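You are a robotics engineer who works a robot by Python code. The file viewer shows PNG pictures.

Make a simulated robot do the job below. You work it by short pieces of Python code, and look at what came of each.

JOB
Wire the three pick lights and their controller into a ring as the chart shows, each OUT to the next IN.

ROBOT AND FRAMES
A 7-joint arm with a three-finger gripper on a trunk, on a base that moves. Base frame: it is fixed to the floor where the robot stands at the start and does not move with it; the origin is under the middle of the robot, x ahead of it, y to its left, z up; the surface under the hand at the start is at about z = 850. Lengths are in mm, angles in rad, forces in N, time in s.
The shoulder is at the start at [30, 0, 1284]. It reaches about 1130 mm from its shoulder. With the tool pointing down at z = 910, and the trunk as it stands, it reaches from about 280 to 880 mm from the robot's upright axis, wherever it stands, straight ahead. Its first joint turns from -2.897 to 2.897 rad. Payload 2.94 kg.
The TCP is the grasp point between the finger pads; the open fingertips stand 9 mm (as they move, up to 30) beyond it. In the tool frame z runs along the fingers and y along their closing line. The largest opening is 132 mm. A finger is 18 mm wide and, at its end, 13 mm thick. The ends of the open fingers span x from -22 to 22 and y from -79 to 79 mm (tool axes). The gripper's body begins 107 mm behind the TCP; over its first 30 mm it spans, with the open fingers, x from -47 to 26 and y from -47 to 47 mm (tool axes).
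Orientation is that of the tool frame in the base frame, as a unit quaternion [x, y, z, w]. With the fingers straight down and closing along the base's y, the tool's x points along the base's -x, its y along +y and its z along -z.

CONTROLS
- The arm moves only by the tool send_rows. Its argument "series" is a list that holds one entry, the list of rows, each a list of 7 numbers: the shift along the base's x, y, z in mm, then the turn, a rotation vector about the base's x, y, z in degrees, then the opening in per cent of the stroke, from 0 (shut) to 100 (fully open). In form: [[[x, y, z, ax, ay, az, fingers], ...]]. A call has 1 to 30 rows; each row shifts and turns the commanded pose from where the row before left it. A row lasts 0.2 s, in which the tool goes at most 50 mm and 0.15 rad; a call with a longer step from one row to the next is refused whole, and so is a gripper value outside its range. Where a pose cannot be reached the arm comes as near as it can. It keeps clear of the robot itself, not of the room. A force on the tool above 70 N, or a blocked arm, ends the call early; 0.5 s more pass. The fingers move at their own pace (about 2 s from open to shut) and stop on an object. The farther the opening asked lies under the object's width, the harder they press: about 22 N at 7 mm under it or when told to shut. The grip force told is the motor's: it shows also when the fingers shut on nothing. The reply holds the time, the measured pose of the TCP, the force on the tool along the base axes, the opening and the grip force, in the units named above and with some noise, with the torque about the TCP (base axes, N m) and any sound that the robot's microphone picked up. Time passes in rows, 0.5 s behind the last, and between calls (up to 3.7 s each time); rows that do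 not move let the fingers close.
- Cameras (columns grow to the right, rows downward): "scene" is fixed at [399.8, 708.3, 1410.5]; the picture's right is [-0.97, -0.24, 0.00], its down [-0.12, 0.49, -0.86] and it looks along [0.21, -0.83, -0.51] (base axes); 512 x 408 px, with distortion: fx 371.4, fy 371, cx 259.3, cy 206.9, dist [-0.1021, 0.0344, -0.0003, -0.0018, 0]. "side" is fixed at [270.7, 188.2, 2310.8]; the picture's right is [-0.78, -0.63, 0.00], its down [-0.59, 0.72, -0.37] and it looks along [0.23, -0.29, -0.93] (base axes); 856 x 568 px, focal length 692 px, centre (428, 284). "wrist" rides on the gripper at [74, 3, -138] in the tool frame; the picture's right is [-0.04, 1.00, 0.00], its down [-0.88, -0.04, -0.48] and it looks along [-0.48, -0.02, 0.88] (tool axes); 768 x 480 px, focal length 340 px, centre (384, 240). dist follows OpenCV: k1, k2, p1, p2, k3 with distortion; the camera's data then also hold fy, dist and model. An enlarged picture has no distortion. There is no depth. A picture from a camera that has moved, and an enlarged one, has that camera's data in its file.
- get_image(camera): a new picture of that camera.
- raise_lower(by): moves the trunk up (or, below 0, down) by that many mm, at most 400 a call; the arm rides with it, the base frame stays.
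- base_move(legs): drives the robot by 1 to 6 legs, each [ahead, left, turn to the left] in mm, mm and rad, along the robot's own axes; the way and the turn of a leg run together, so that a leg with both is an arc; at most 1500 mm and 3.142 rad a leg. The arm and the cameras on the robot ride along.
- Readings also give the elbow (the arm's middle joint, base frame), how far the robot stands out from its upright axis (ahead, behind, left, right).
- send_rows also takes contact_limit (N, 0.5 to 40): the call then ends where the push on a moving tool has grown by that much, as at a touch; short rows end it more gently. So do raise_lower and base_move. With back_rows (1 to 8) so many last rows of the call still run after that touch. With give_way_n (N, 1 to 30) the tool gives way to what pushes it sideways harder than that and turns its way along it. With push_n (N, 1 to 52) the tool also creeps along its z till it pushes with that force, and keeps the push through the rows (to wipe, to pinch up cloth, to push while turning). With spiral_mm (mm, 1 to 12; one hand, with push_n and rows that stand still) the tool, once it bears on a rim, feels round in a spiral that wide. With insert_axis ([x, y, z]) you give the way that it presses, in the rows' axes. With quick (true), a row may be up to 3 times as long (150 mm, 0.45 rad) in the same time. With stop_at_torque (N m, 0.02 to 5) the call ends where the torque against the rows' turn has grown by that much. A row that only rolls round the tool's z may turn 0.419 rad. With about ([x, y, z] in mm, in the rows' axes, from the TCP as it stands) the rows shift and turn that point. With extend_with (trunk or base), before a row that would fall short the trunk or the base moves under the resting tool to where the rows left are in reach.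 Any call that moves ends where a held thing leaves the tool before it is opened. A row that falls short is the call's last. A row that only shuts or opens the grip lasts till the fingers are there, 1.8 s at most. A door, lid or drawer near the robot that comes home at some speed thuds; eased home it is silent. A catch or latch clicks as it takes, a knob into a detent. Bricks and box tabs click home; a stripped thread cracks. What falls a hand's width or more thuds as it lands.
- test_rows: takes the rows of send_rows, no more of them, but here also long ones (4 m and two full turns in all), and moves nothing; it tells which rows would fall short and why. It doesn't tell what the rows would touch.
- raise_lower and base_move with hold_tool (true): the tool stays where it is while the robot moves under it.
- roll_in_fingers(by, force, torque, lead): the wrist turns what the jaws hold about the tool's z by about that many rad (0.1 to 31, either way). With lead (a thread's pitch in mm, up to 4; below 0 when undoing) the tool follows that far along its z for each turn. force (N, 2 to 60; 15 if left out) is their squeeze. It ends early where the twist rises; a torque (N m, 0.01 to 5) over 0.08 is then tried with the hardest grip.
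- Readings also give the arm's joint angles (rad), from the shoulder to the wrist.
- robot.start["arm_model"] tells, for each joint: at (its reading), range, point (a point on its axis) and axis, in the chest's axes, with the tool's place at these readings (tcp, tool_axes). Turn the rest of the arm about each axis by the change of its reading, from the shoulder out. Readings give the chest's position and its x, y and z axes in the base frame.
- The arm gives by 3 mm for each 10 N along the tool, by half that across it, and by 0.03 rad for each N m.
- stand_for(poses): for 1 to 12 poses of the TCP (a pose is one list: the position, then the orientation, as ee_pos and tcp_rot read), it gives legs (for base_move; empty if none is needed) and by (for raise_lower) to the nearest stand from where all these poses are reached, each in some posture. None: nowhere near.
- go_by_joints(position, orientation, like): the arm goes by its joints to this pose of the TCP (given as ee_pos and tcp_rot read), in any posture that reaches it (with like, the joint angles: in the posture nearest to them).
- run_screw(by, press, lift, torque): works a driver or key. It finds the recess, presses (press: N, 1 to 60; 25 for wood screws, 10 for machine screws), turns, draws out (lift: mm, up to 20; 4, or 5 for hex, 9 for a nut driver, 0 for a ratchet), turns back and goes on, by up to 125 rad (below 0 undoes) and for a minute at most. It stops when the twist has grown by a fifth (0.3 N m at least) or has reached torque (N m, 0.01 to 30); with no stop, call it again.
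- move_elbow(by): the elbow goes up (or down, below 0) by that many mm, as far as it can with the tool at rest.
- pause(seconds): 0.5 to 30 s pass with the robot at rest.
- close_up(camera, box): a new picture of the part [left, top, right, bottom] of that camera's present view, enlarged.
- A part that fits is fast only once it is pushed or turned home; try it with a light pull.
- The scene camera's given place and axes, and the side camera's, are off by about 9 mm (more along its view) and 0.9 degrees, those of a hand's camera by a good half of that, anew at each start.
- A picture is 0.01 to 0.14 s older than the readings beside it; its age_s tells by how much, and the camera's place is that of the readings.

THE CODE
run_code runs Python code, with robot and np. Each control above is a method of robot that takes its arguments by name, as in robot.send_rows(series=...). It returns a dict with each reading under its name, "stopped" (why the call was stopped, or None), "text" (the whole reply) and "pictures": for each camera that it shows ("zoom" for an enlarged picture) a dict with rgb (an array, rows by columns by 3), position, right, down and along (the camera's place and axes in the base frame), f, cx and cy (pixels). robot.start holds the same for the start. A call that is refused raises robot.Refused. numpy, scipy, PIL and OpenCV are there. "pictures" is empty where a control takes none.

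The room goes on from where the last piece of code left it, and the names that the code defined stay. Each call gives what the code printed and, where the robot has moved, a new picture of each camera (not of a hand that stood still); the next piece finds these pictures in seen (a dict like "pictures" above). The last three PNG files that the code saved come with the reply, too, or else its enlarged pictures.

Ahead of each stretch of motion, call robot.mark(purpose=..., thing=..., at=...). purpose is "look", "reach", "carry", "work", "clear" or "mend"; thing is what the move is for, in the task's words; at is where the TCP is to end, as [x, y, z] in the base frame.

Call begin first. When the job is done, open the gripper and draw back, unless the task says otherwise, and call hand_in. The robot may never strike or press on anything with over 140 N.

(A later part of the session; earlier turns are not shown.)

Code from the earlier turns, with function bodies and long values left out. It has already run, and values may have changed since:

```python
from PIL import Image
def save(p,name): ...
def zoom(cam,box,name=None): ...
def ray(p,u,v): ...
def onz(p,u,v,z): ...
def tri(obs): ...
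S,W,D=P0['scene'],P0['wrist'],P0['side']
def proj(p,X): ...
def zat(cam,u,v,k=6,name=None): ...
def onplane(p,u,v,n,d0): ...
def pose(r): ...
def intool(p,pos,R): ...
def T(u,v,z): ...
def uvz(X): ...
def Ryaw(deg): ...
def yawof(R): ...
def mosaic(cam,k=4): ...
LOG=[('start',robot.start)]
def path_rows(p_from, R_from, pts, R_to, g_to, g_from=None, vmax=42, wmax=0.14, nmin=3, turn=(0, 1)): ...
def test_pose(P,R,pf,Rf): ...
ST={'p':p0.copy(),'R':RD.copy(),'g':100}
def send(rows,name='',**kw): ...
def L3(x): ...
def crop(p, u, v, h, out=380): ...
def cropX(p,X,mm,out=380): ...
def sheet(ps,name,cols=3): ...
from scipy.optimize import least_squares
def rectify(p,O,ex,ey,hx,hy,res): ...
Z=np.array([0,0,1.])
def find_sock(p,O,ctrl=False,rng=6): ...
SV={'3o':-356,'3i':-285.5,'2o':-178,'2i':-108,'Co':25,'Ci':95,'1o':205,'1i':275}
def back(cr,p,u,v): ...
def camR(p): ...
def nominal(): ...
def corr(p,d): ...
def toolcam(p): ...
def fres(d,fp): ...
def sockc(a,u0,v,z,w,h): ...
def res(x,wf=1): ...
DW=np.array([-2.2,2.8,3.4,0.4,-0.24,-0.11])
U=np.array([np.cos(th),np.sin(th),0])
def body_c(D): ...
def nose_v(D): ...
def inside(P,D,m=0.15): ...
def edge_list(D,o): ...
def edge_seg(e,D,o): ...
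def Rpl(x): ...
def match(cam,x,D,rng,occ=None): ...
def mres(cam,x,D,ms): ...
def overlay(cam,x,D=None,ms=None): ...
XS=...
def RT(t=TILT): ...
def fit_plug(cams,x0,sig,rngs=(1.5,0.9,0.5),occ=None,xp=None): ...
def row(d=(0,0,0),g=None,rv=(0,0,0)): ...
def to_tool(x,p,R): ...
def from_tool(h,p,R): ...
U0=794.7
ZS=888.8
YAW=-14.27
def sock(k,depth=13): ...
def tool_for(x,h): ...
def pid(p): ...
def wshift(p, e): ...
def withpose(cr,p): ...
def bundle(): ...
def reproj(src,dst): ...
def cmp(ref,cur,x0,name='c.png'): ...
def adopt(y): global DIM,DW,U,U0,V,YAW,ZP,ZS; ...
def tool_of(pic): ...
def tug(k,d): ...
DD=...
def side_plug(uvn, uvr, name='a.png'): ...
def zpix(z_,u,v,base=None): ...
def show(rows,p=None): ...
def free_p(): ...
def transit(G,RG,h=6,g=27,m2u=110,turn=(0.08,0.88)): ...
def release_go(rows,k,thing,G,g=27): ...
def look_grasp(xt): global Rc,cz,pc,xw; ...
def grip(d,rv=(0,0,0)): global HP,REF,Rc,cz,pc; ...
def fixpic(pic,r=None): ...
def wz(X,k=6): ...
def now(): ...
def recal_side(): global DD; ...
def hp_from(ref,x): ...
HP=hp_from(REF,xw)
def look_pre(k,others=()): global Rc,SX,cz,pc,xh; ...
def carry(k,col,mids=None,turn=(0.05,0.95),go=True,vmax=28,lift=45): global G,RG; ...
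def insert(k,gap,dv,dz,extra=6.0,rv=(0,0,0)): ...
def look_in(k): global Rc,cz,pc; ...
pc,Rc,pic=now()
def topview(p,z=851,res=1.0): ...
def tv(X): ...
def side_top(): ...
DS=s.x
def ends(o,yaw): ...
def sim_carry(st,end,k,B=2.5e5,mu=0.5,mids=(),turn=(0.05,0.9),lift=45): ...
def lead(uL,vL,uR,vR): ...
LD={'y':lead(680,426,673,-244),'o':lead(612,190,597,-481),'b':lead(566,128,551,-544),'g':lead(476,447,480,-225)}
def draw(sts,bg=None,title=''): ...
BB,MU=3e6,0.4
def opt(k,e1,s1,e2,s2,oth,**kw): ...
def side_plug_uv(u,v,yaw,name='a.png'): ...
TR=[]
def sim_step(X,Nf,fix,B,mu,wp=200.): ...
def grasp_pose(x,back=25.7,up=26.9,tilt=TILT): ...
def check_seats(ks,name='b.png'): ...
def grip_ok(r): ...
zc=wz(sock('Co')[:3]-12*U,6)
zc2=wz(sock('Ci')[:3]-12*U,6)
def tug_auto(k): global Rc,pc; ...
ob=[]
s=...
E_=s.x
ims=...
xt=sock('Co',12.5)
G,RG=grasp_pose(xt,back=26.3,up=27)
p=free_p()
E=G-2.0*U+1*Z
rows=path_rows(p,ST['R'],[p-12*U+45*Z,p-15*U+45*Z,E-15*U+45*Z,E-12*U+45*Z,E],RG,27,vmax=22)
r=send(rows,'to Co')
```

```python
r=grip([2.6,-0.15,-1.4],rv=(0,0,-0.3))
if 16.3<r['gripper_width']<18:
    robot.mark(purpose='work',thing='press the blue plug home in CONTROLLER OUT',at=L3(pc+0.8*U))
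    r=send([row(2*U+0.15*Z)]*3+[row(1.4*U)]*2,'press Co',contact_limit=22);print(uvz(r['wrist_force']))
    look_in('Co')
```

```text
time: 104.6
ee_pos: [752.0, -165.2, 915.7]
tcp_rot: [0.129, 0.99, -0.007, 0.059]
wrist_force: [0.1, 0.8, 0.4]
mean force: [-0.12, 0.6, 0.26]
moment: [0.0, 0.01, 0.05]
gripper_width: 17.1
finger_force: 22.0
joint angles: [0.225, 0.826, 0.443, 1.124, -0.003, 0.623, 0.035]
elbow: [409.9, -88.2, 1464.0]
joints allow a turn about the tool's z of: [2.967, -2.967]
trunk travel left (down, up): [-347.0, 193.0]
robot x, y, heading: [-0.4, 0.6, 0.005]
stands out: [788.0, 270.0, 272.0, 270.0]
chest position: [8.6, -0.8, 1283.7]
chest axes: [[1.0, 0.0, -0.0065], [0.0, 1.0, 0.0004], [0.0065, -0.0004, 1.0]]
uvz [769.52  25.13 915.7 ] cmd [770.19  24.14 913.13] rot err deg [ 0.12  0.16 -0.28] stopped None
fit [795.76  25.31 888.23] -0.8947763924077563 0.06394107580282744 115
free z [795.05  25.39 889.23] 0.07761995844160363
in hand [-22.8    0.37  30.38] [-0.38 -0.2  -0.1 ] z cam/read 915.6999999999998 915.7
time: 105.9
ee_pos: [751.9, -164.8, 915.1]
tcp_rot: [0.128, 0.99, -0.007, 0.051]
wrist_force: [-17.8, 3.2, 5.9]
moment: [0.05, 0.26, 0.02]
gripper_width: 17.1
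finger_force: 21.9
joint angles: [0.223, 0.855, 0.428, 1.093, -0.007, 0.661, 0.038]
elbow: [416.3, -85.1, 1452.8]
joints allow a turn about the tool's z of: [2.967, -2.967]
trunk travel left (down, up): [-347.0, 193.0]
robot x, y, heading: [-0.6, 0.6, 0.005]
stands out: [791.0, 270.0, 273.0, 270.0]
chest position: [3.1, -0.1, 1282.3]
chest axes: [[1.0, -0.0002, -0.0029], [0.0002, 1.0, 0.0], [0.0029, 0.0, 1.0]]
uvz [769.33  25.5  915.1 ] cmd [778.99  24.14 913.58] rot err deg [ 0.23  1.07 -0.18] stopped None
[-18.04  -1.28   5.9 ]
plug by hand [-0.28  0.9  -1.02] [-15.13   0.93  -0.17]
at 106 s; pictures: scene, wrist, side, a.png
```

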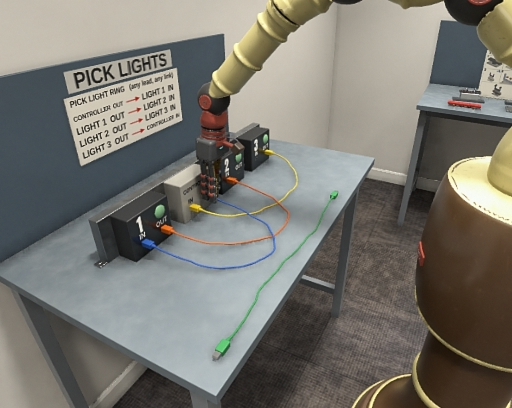

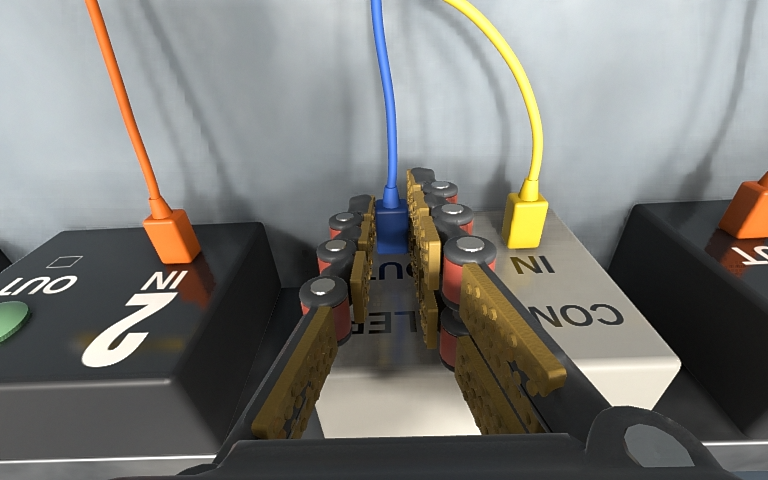

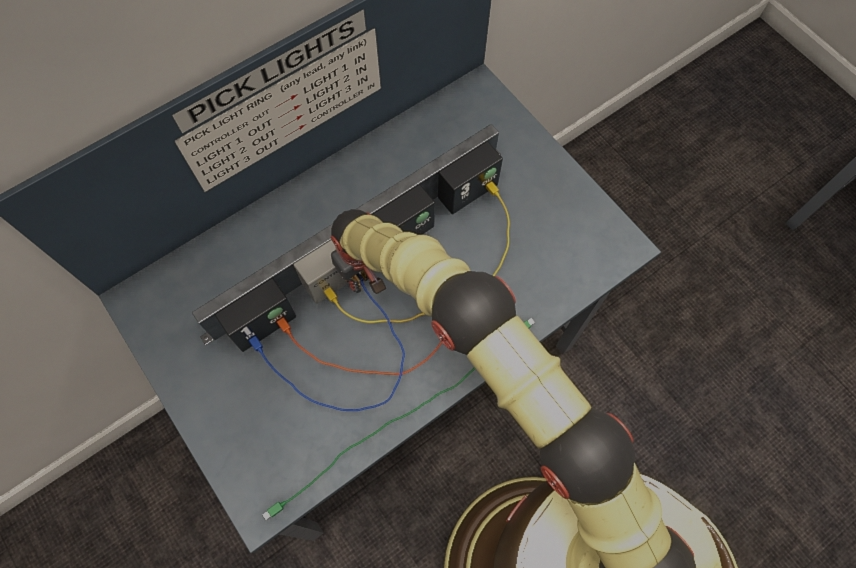

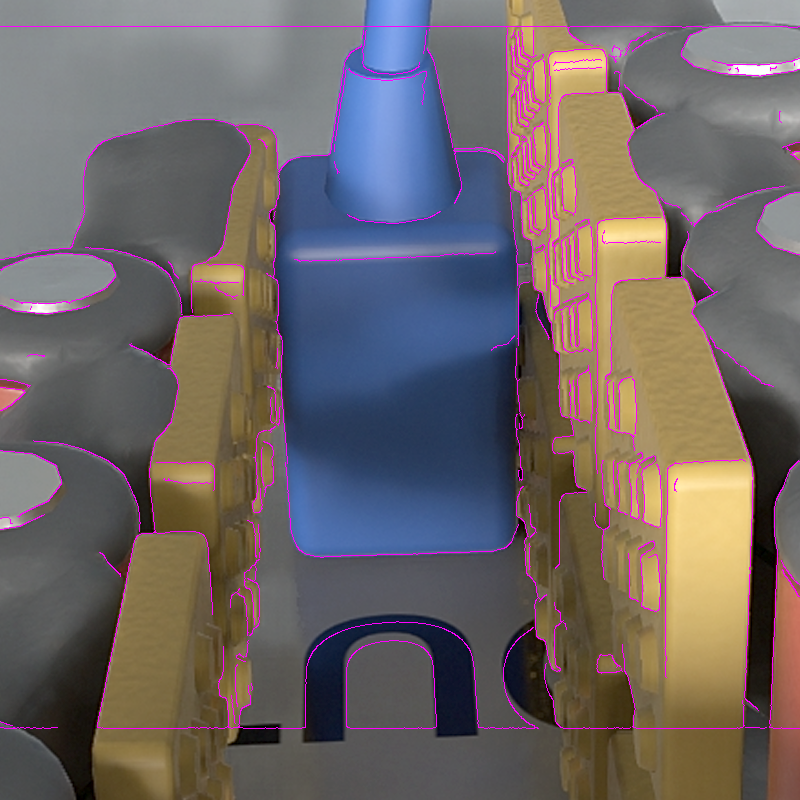

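```python
r=tug('Co',10.6)
ims=[]
for mids,turn in(((),(0.05,0.9)),((),(0.25,0.95)),(([520,-290,45],),(0.2,0.92))):
    sts=[]
    for B_,mu_,WP in((3e6,0.4,200),(3e6,0.25,200),(2e6,0.3,60)):
        TR.clear();a=sim_carry(LD['g'],'R','3i',B_,mu_,mids=mids,turn=turn);print(mids,turn,a['X'][0],min(t_[:,0].min() for t_ in TR));sts.append(('g',a))
    ims.append(draw(sts,side_top()))
WP=200
sheet(ims,'a.png',1)
xt=XS['g'].copy();print(uvz(xt[:3]),xt[3]-YAW)
z_=corr(zat('scene',*proj(corr(S,DS),xt[:3]),6),DS);Image.fromarray(overlay(z_,xt)).save('b.png')
G,RG=grasp_pose(xt);rows=transit(G,RG,h=4.5,g=27,m2u=90);show(rows,free_p())
```

```text
time: 107.0
ee_pos: [752.9, -165.1, 914.1]
tcp_rot: [0.128, 0.99, -0.007, 0.06]
wrist_force: [4.1, -1.8, -0.9]
mean force: [2.06, -1.32, -0.31]
moment: [-0.02, -0.01, 0.01]
gripper_width: 17.1
finger_force: 22.0
joint angles: [0.225, 0.824, 0.447, 1.126, -0.005, 0.618, 0.035]
elbow: [412.6, -89.1, 1460.8]
joints allow a turn about the tool's z of: [2.967, -2.967]
trunk travel left (down, up): [-347.0, 193.0]
robot x, y, heading: [-0.2, 0.6, 0.005]
stands out: [788.0, 270.0, 271.0, 270.0]
chest position: [10.0, -1.1, 1283.2]
chest axes: [[1.0, 0.0, -0.0072], [0.0, 1.0, 0.0007], [0.0072, -0.0007, 1.0]]
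uvz [770.37  25.45 914.1 ] cmd [768.39  24.14 913.58] rot err deg [ 0.1   0.05 -0.17] stopped None
force uvz [ 2.32 -0.77 -0.31] [ 4.42 -0.73 -0.9 ]
() (0.05, 0.9) [479.36 231.45  -0.25] 474.3439492523793
() (0.05, 0.9) [470.23 219.97  -0.25] 470.2297438268686
() (0.05, 0.9) [469.88 223.07  -0.1 ] 469.75620104339663
() (0.25, 0.95) [486.37 236.12  -0.25] 473.60032024311704
() (0.25, 0.95) [480.49 225.92  -0.25] 472.7057331927424
() (0.25, 0.95) [478.01 228.81  -0.1 ] 470.2491541137982
([520, -290, 45],) (0.2, 0.92) [480.32 231.62  -0.25] 474.8696344388726
([520, -290, 45],) (0.2, 0.92) [473.75 221.33  -0.25] 473.745469130576
([520, -290, 45],) (0.2, 0.92) [471.68 223.55  -0.1 ] 471.675009042475
[ 479.58 -224.23  855.28] -89.66021879736769
[[ 766.  762.  754.  738.  715.  689.  664.  639.  614.  590.  565.  541.  518.  497.  483.  480.  479.  479.  479.]
 [  24.   23.   21.   13.   -2.  -19.  -38.  -58.  -79.  -99. -120. -141. -162. -182. -194. -198. -198. -199. -199.]
 [ 918.  928.  942.  957.  971.  979.  985.  988.  990.  990.  989.  985.  978.  964.  940.  917.  900.  890.  887.]
 [  -0.   -0.   -0.   -4.  -12.  -19.  -27.  -35.  -43.  -51.  -59.  -67.  -74.  -82.  -89.  -89.  -89.  -89.  -89.]]
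at 107 s; pictures: scene, wrist, side, a.png, b.png
```

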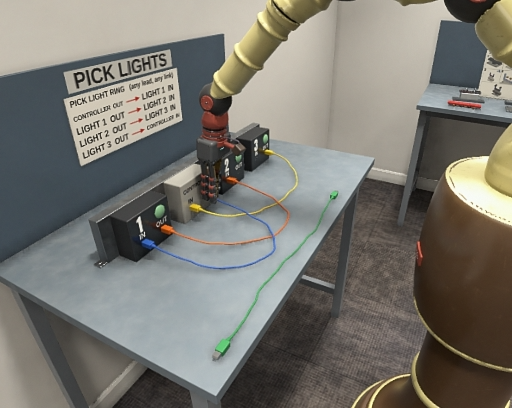

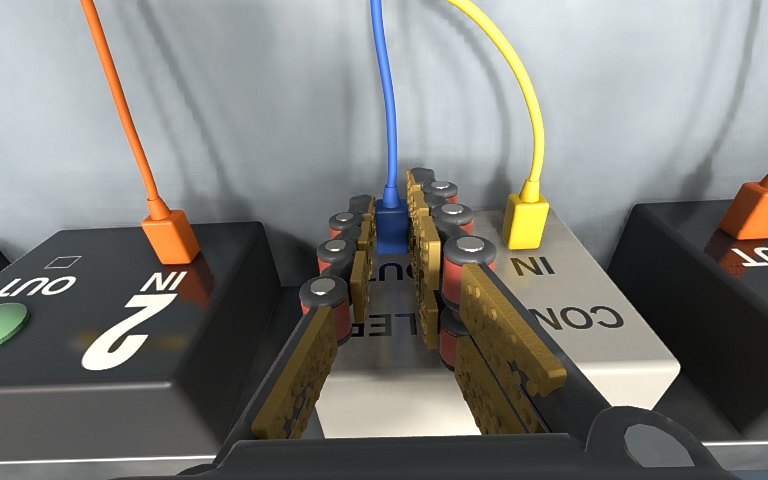

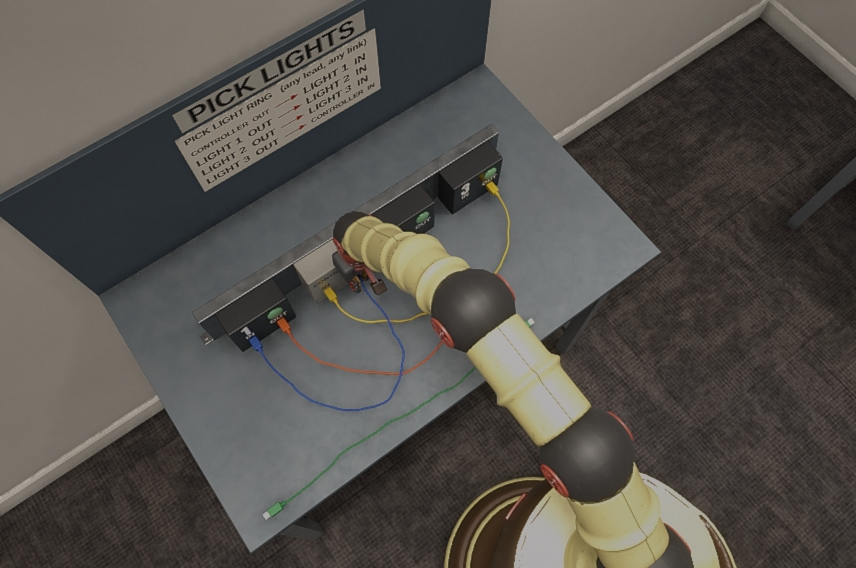

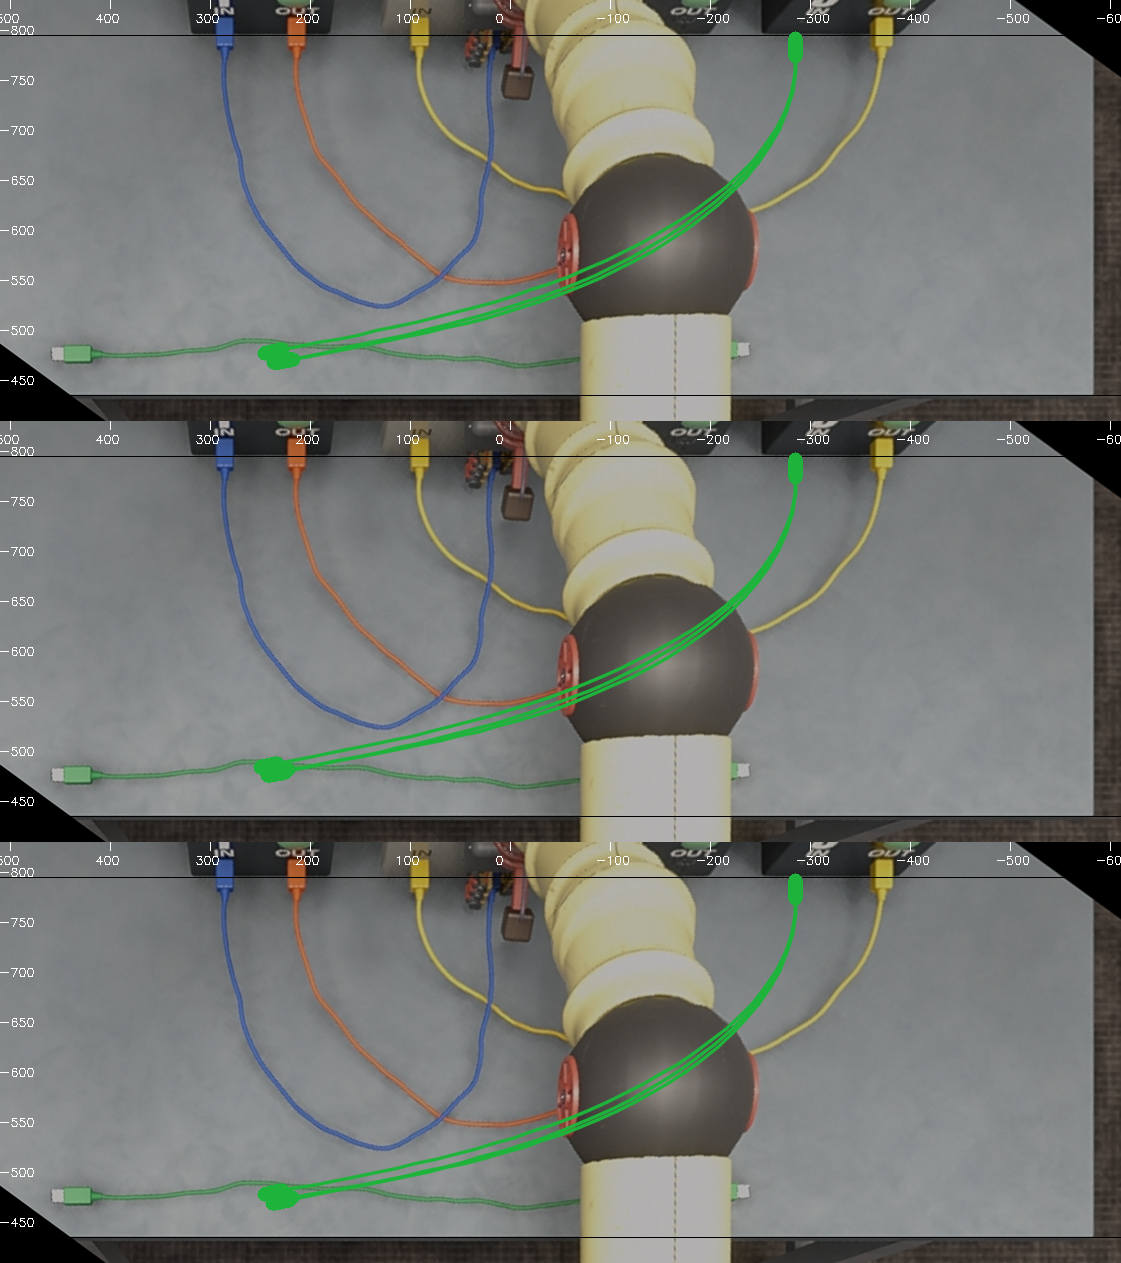

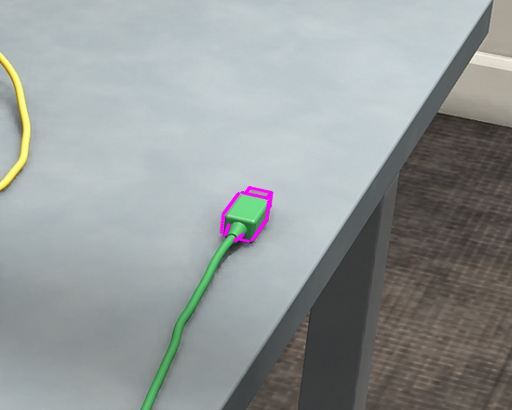

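```python
t_=robot.test_rows(series=[rows])['text'];print(t_)
if 'every row' in t_:
    r=release_go(rows,'Co','green lead, first plug',G,g=27)
    look_grasp(xt)
    check_seats(['1i','1o','Ci','Co','2i','3o'])
```

```text
every row is in reach
open 35.4 [0.4, 0.7, 0.2] None
time: 112.7
ee_pos: [415.7, -309.3, 886.5]
tcp_rot: [0.787, 0.614, -0.048, 0.034]
wrist_force: [-0.4, -0.1, 0.1]
moment: [0.01, -0.03, 0.01]
gripper_width: 35.4
finger_force: 0.1
joint angles: [0.618, 0.374, 0.831, 1.607, -0.375, 0.309, 1.557]
elbow: [281.6, -177.6, 1532.7]
joints allow a turn about the tool's z of: [1.571, -4.887]
trunk travel left (down, up): [-347.0, 193.0]
robot x, y, heading: [-0.4, 0.6, 0.005]
stands out: [482.0, 270.0, 270.0, 345.0]
chest position: [4.3, -2.0, 1282.6]
chest axes: [[1.0, 0.0, -0.0039], [0.0, 1.0, 0.0015], [0.0039, -0.0015, 1.0]]
uvz [ 479.08 -197.37  886.5 ] cmd [ 480.03 -198.53  884.98] rot err deg [ 0.33  0.24 -0.18] stopped None
wrist [ 1.08  0.5  -0.  ] 0.10471728398516689 0.0593201934294136 158
free z [ 1.09 -0.44 -1.36] 0.0588607883730967
to go (plug axes) [ 0.67  0.98 -4.33] by readings [ 1.16 -0.06 -4.32] [-0.3  -0.22  0.3 ]
1i [ 0.17 -0.   -0.  ] 0.37 0.06 80
1o [0.3  0.01 0.  ] 0.32 0.07 81
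Ci [0.37 0.23 0.  ] 0.17 0.08 81
Co [ 0.05  0.04 -0.  ] -0.69 0.05 60
2i [ 0.34 -0.2   0.  ] -0.19 0.11 80
3o [ 0.19 -0.04  0.  ] -0.53 0.06 80
at 113 s; pictures: scene, wrist, side, a.png, b.png
```

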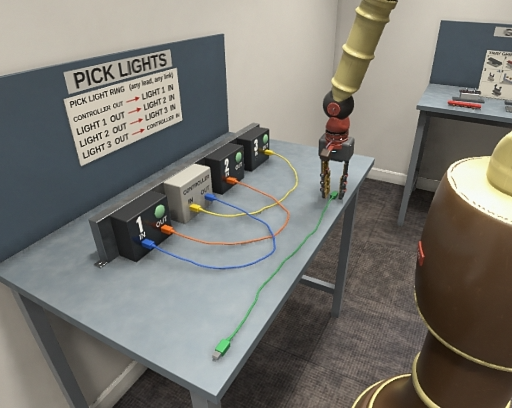

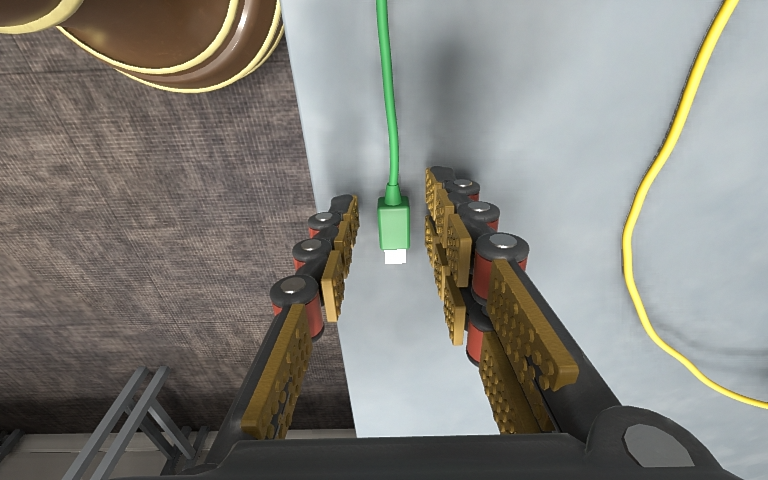

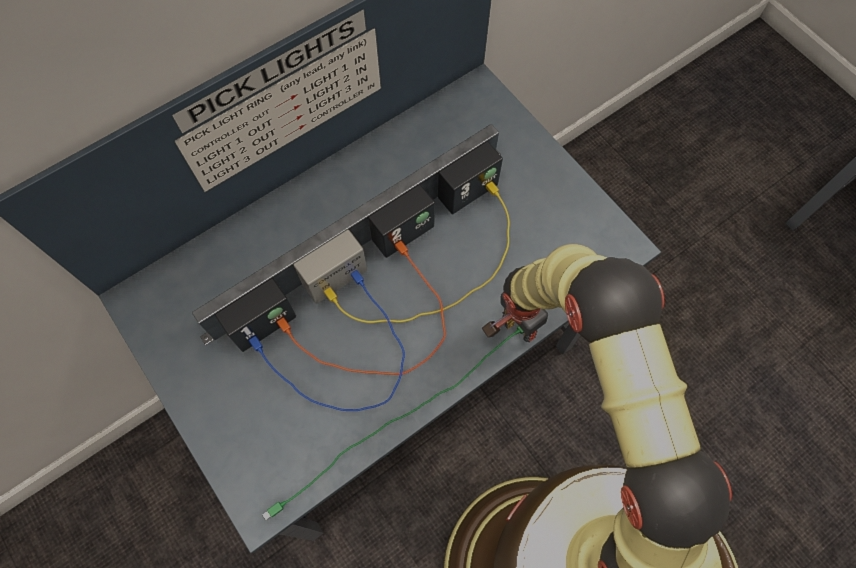

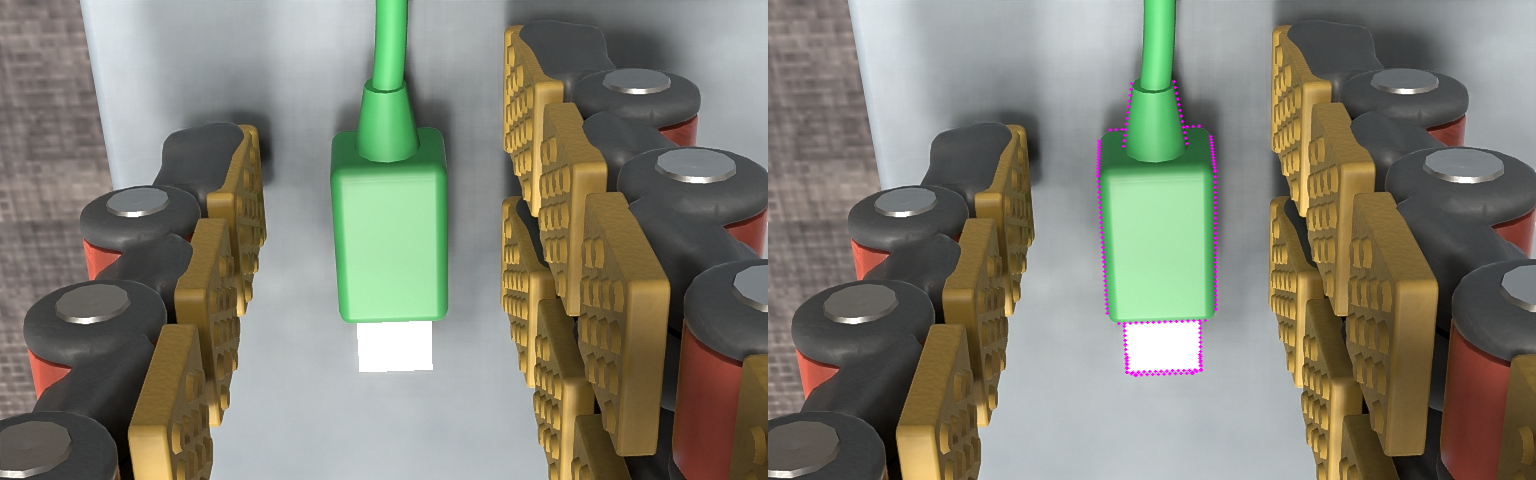

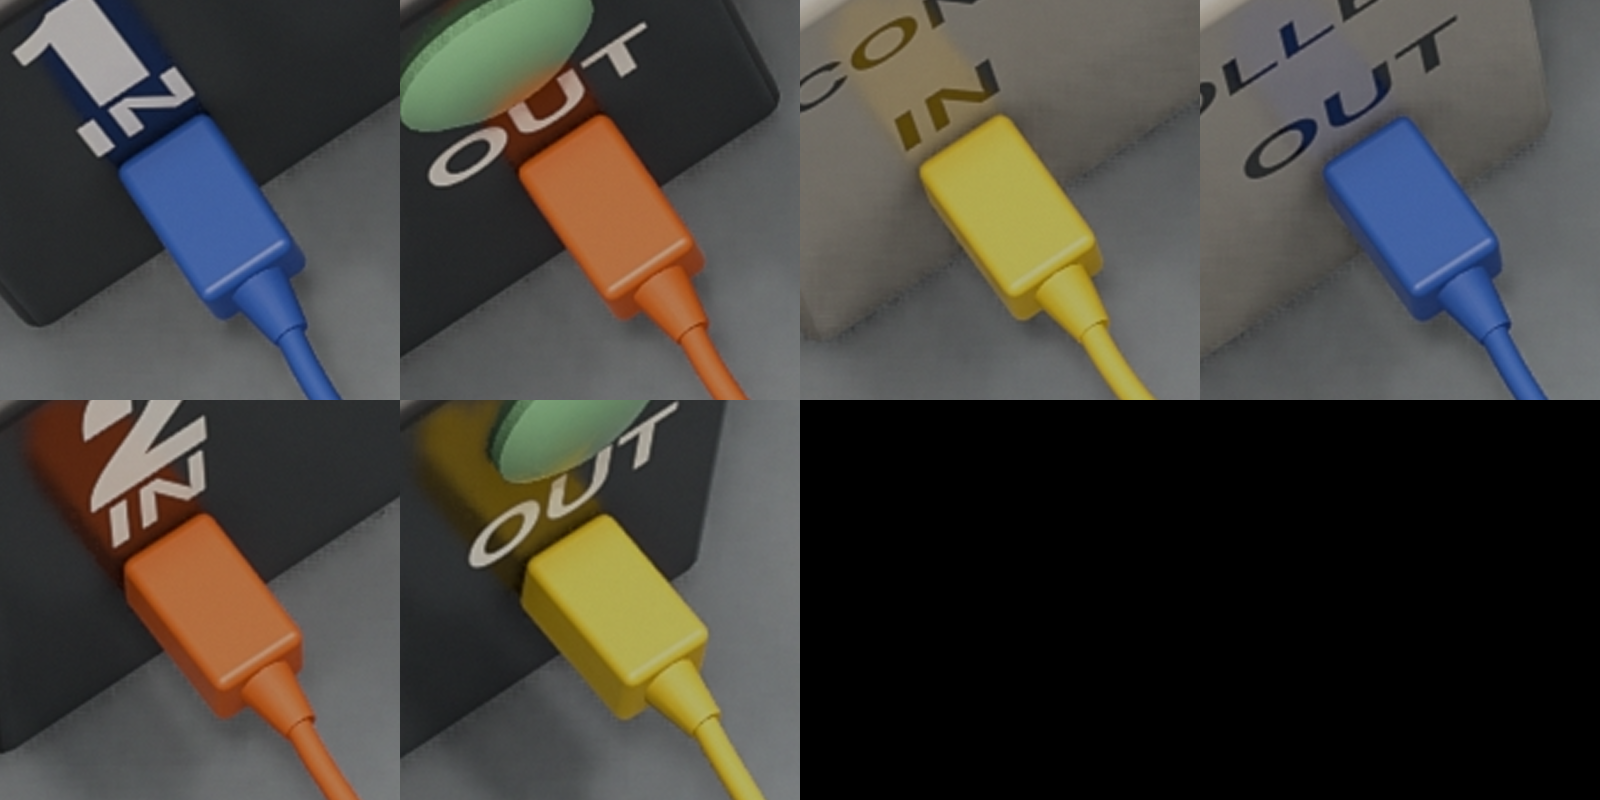

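```python
r=grip([0.9,1.0,-4.8],rv=(-0.2,-0.15,0.2))
Image.open('a.png').save('b.png')
if grip_ok(r):
    r=carry('3i','green',turn=(0.18,0.93),lift=65,vmax=26)
    look_pre('3i',['2o'])
```

```text
time: 114.7
ee_pos: [416.2, -310.8, 882.0]
tcp_rot: [0.787, 0.614, -0.047, 0.039]
wrist_force: [-0.4, 0.0, 1.1]
mean force: [0.16, 0.03, 0.57]
moment: [0.01, 0.01, 0.01]
gripper_width: 17.1
finger_force: 22.3
joint angles: [0.62, 0.377, 0.841, 1.599, -0.389, 0.293, 1.569]
elbow: [279.5, -179.3, 1529.2]
joints allow a turn about the tool's z of: [1.571, -4.887]
trunk travel left (down, up): [-347.0, 193.0]
robot x, y, heading: [-0.4, 0.6, 0.005]
stands out: [480.0, 270.0, 270.0, 346.0]
chest position: [4.4, -2.0, 1282.6]
chest axes: [[1.0, 0.0, -0.0039], [0.0, 1.0, 0.0016], [0.0039, -0.0016, 1.0]]
uvz [ 479.94 -198.7   882.  ] cmd [ 481.04 -199.42  880.18] rot err deg [ 0.15 -0.05 -0.34] stopped None
fit [ 480.59 -224.68  855.27] -89.80255156681966 0.05982209703643873 159
free z [ 480.59 -225.22  854.55] 0.06582814882786672
in hand [-22.55   0.47  29.68] [-0.   -0.03 -0.21] z cam/read 882.0 882.0
[[ 480.  481.  486.  496.  511.  529.  548.  566.  585.  604.  623.  642.  661.  680.  699.  717.  731.  740.  746.  748.]
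 [-199. -199. -201. -205. -211. -219. -226. -233. -240. -247. -253. -260. -266. -272. -277. -281. -284. -285. -286. -286.]
 [ 884.  890.  899.  907.  915.  919.  922.  924.  925.  925.  925.  924.  923.  921.  920.  918.  917.  916.  916.  915.]
 [   0.    0.    0.    0.    0.    6.   14.   22.   30.   38.   46.   54.   62.   70.   78.   85.   90.   90.   90.   90.]]
time: 119.0
ee_pos: [655.3, -462.0, 914.3]
tcp_rot: [0.121, 0.991, -0.007, 0.064]
wrist_force: [-0.5, 0.1, -0.2]
moment: [0.03, 0.04, -0.02]
gripper_width: 17.1
finger_force: 21.8
joint angles: [0.654, 0.927, 0.389, 0.993, 0.082, 0.712, -0.471]
elbow: [351.2, -247.4, 1433.2]
joints allow a turn about the tool's z of: [3.316, -2.443]
trunk travel left (down, up): [-347.0, 193.0]
robot x, y, heading: [-0.4, 0.6, 0.005]
stands out: [690.0, 270.0, 270.0, 519.0]
chest position: [6.8, -4.0, 1282.7]
chest axes: [[1.0, 0.0, -0.0057], [0.0, 1.0, 0.0029], [0.0057, -0.0029, 1.0]]
uvz [ 748.91 -286.34  914.3 ] cmd [ 749.5  -286.57  913.53] rot err deg [-0.15 -0.19  0.  ] stopped None
tip - socket [-7.33 -0.31 -0.42] ypr [ 0.32 -0.34 -0.07]
socket seen 0.8 [ 0.   -0.29 -0.84] w 13.644149127556627 13.626770773720823 h 9.777777376596614
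2o 0.87 [ 0.   -0.17 -0.96]
at 119 s; pictures: scene, wrist, side, b.png, a.png
```

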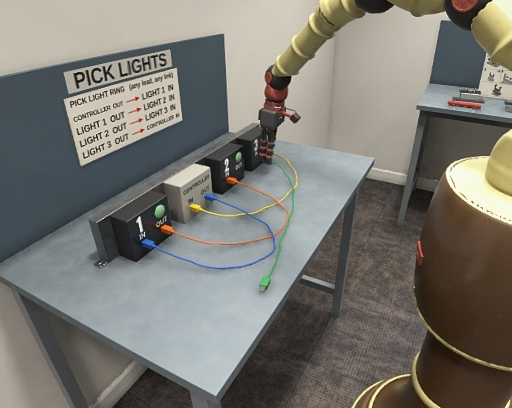

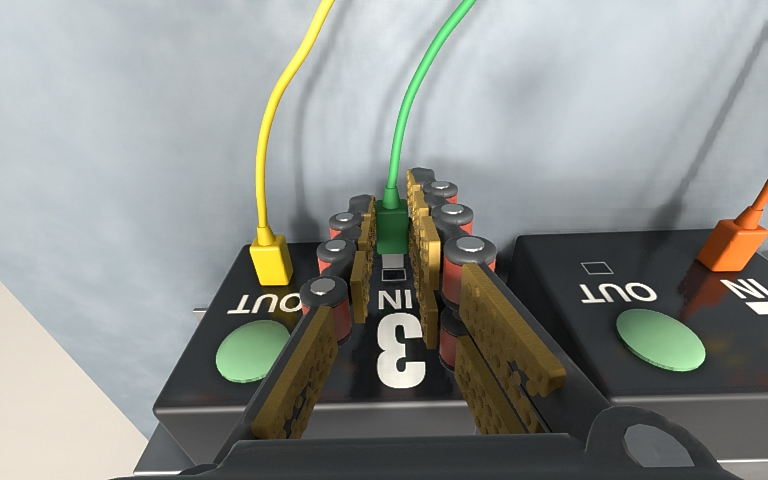

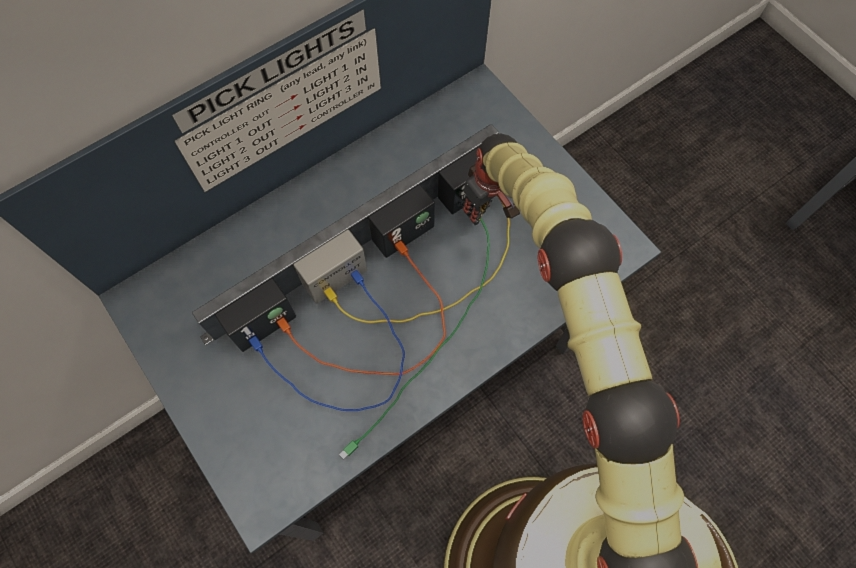

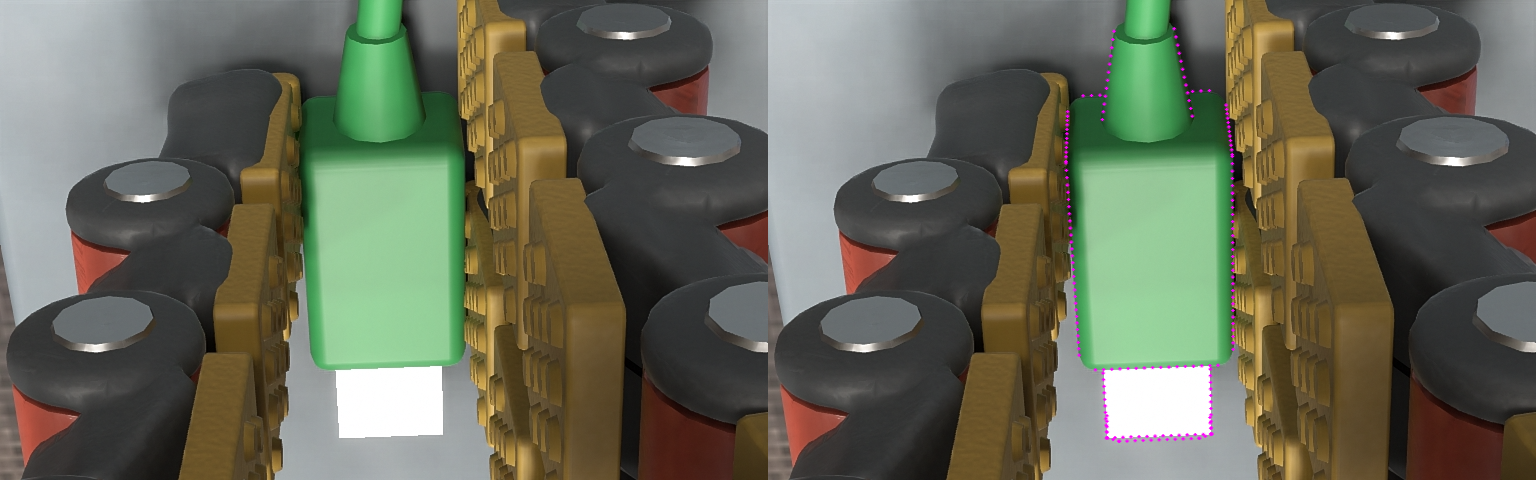

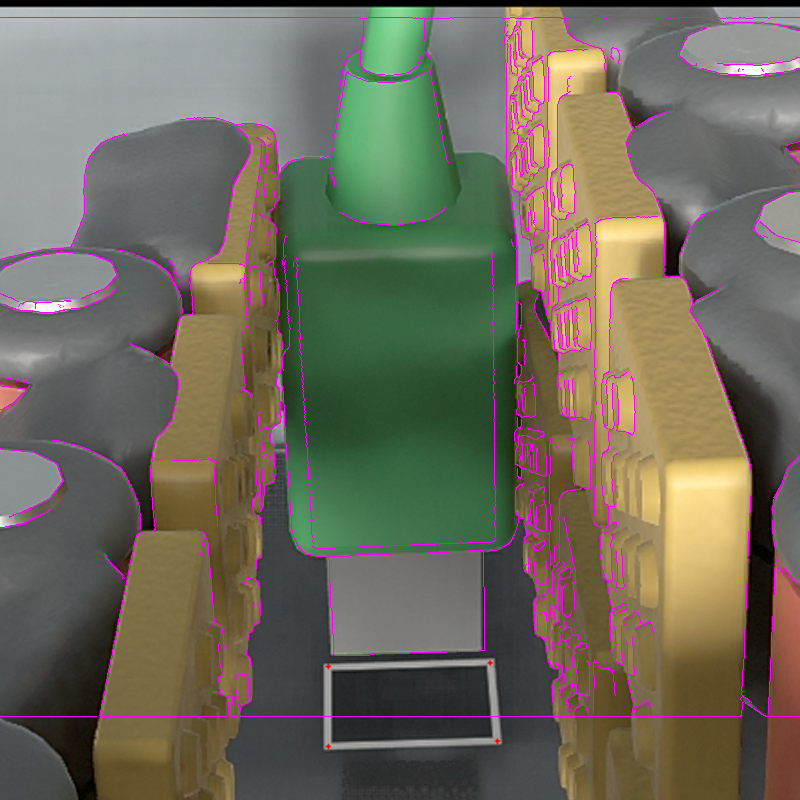

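```python
r=insert('3i',6.9,0.0,0.4,extra=7.2)
look_in('3i')
if r.get('heard') and 'snap' in str(r.get('heard')) and -uvz(r['wrist_force'])[0]>12.5:
    r,e=tug_auto('3i')
    sheet([side_top(),topview(corr(zoom('scene',[100,110,370,326]),DS))],'b.png',1)
    zd=zat('side',352,446,6,'c.png')
```

```text
time: 121.7
ee_pos: [676.4, -465.8, 915.9]
tcp_rot: [0.121, 0.991, -0.005, 0.057]
wrist_force: [-14.7, 4.7, 4.9]
moment: [0.04, 0.2, 0.03]
gripper_width: 17.1
finger_force: 21.9
joint angles: [0.642, 1.014, 0.333, 0.897, 0.07, 0.791, -0.447]
elbow: [361.8, -249.1, 1409.5]
joints allow a turn about the tool's z of: [3.316, -2.443]
trunk travel left (down, up): [-347.0, 193.0]
robot x, y, heading: [-0.5, 0.6, 0.005]
stands out: [712.0, 270.0, 270.0, 525.0]
chest position: [4.5, -3.5, 1282.5]
chest axes: [[1.0, -0.0001, -0.0029], [0.0001, 1.0, 0.0018], [0.0029, -0.0018, 1.0]]
heard: snap
uvz [ 770.3  -284.83  915.9 ] cmd [ 776.6  -286.57  913.93] rot err deg [0.17 0.58 0.01] stopped None
force uvz [-15.4    0.93   4.9 ]
plug by hand [0.68 1.23 0.74] [-13.87   0.46   0.08]
time: 122.8
ee_pos: [676.9, -466.4, 914.3]
tcp_rot: [0.122, 0.991, -0.007, 0.063]
wrist_force: [4.7, -2.4, -2.1]
mean force: [3.24, -2.05, -1.81]
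moment: [0.0, -0.05, -0.03]
gripper_width: 17.1
finger_force: 21.9
joint angles: [0.644, 0.977, 0.356, 0.934, 0.077, 0.75, -0.452]
elbow: [359.1, -248.7, 1418.7]
joints allow a turn about the tool's z of: [3.316, -2.443]
trunk travel left (down, up): [-347.0, 193.0]
robot x, y, heading: [-0.2, 0.5, 0.005]
stands out: [710.0, 270.0, 270.0, 523.0]
chest position: [9.5, -5.1, 1282.8]
chest axes: [[1.0, 0.0003, -0.0068], [-0.0002, 1.0, 0.0035], [0.0068, -0.0035, 1.0]]
uvz [ 770.93 -285.29  914.3 ] cmd [ 766.25 -286.57  913.93] rot err deg [-0.13 -0.07 -0.11] stopped None
force uvz [ 3.65 -1.19 -1.81] [ 5.15 -1.17 -2.1 ]
plug by hand [ 1.67  0.64 -0.51]
at 123 s; pictures: scene, wrist, side, a.png, b.png, c.png
```

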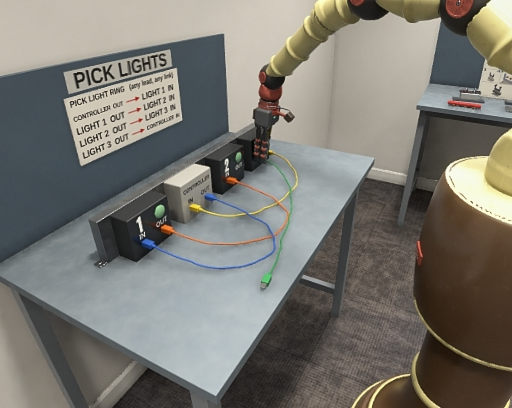

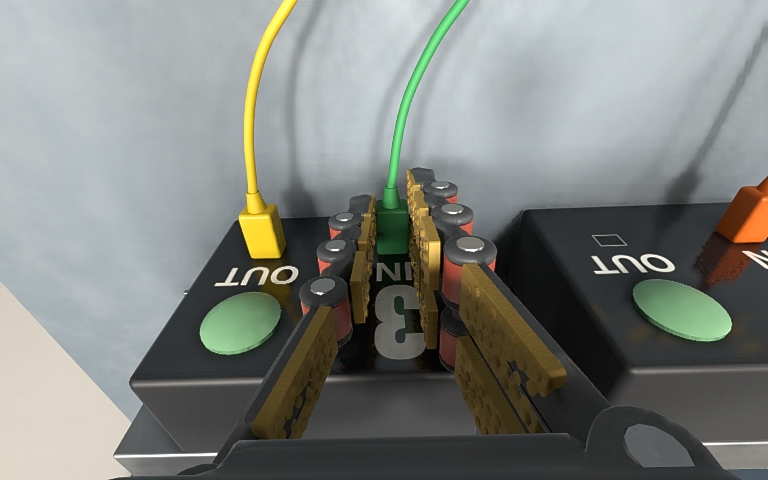

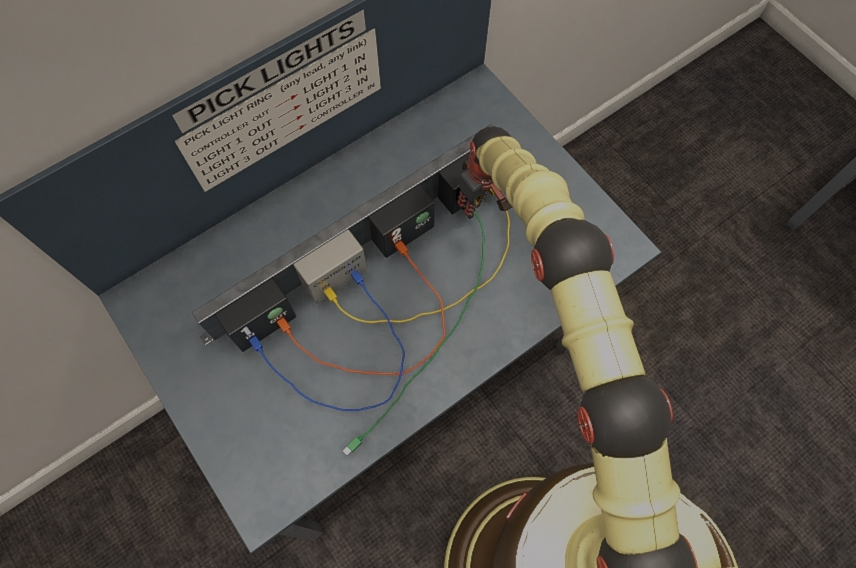

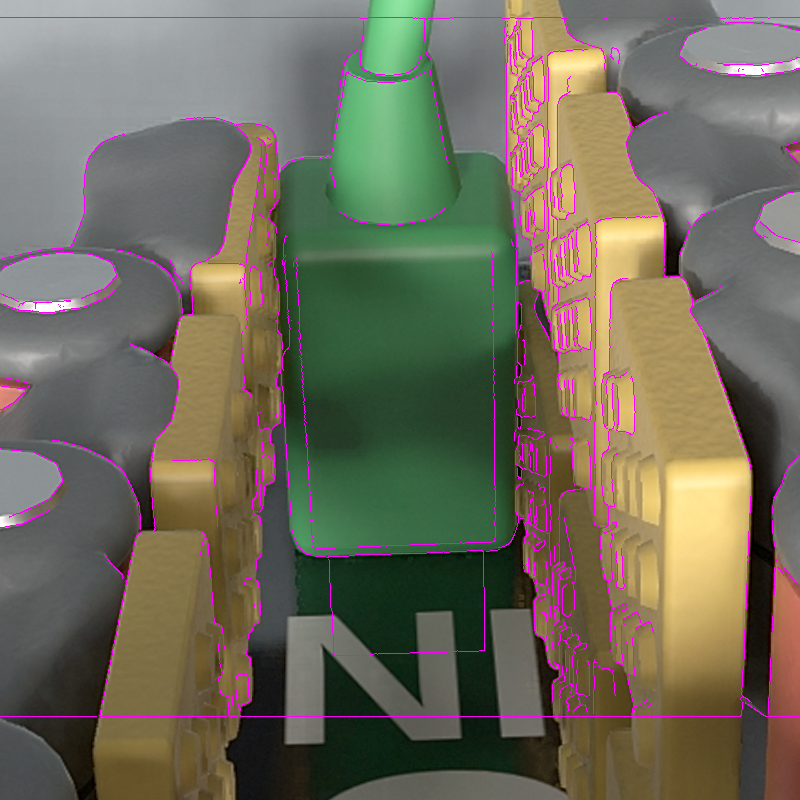

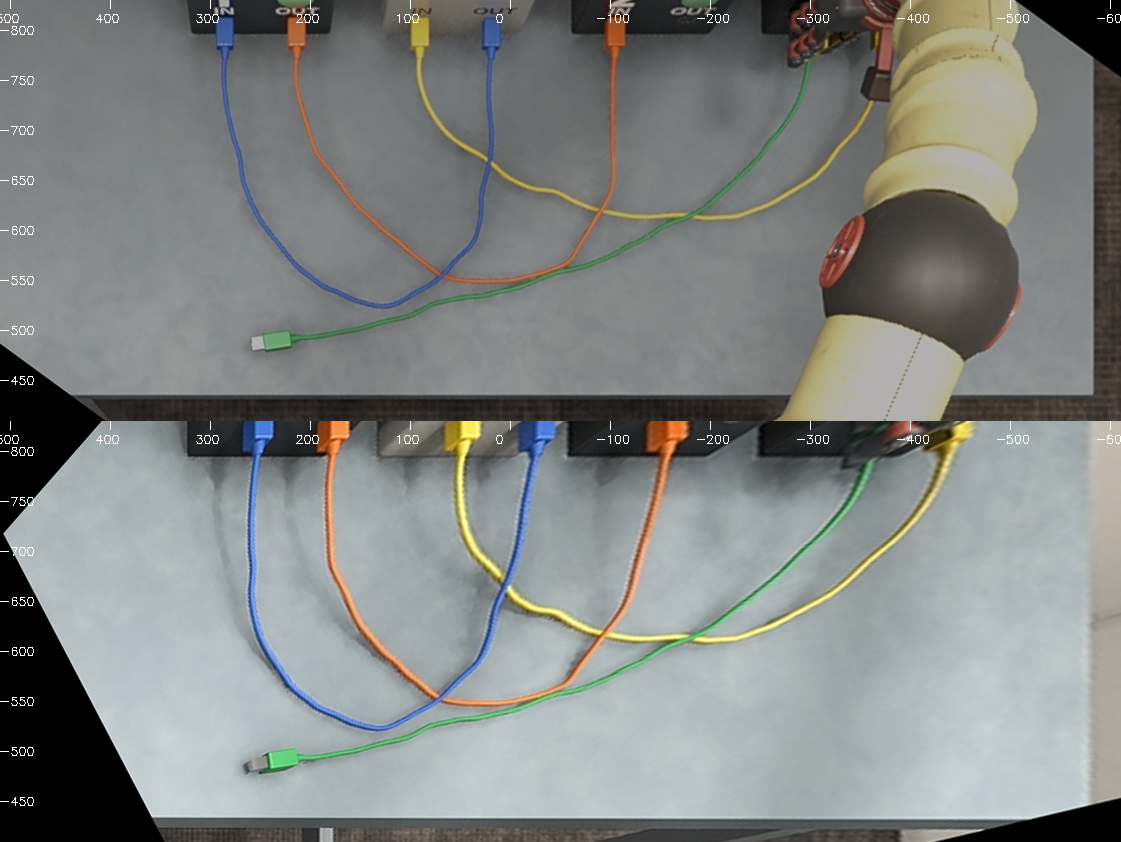

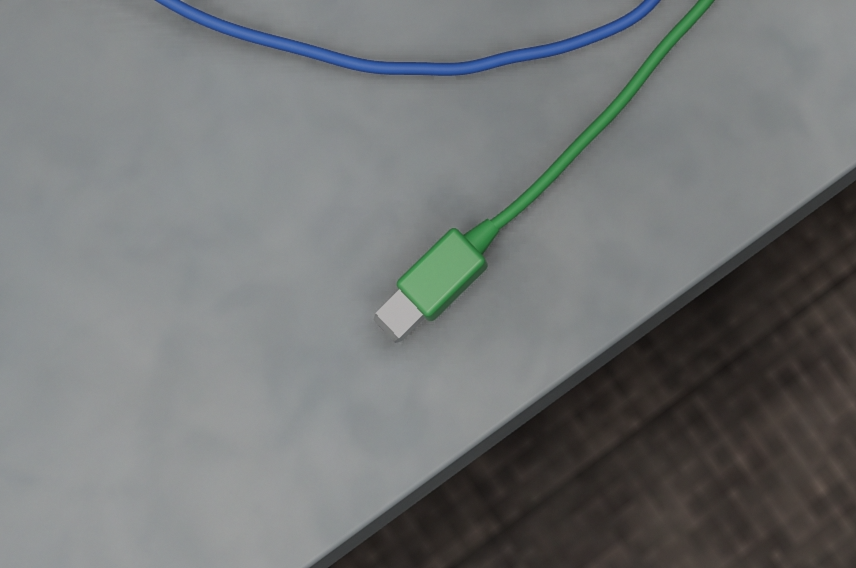

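```python
xt=side_plug(zpix(zd,412,303),zpix(zd,472,246))
gA=sim_carry(LD['g'],'R','3i',BB,MU,turn=(0.25,0.95));ims=[];bg=side_top()
for mids,turn in((([560,170,70],[720,60,85]),(0.05,0.9)),(([640,200,70],[740,40,85]),(0.08,0.92)),(([640,200,70],[740,40,85]),(0.05,0.8))):
    TR.clear();b=sim_carry(gA,'L','2o',BB,MU,mids=mids,turn=turn,lift=55);print(min(t_[:,0].min() for t_ in TR),max(np.linalg.norm(t_[1]-t_[-2]) for t_ in TR),max(t_[:,2].max() for t_ in TR))
    ims.append(draw([('g',{'X':t_}) for t_ in TR[::16]],bg))
sheet(ims,'b.png',1)
G,RG=grasp_pose(xt);rows=transit(G,RG,h=4.5,g=27,m2u=90);show(rows,free_p())
```

```text
plug [486.48 247.04 855.28] 98.87805001345197 0.0786473790669678 143
482.3698647326169 569.612915427366 64.58723809097906
486.37125329911794 569.612915427366 64.58750732604794
486.37125329911794 569.612915427366 64.58750732604794
[[ 764.  759.  749.  734.  714.  693.  673.  653.  633.  615.  596.  578.  560.  543.  525.  509.  497.  492.  491.  491.  491.]
 [-286. -285. -276. -258. -229. -194. -158. -121.  -84.  -47.   -9.   29.   67.  105.  143.  179.  207.  219.  222.  222.  222.]
 [ 919.  930.  945.  959.  970.  978.  984.  987.  989.  990.  990.  990.  987.  983.  977.  966.  947.  922.  903.  891.  887.]
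 [   0.    0.    0.    2.    9.   17.   24.   32.   40.   48.   56.   63.   71.   79.   87.   95.   99.   99.   99.   99.   99.]]
at 123 s; pictures: a.png, b.png
```

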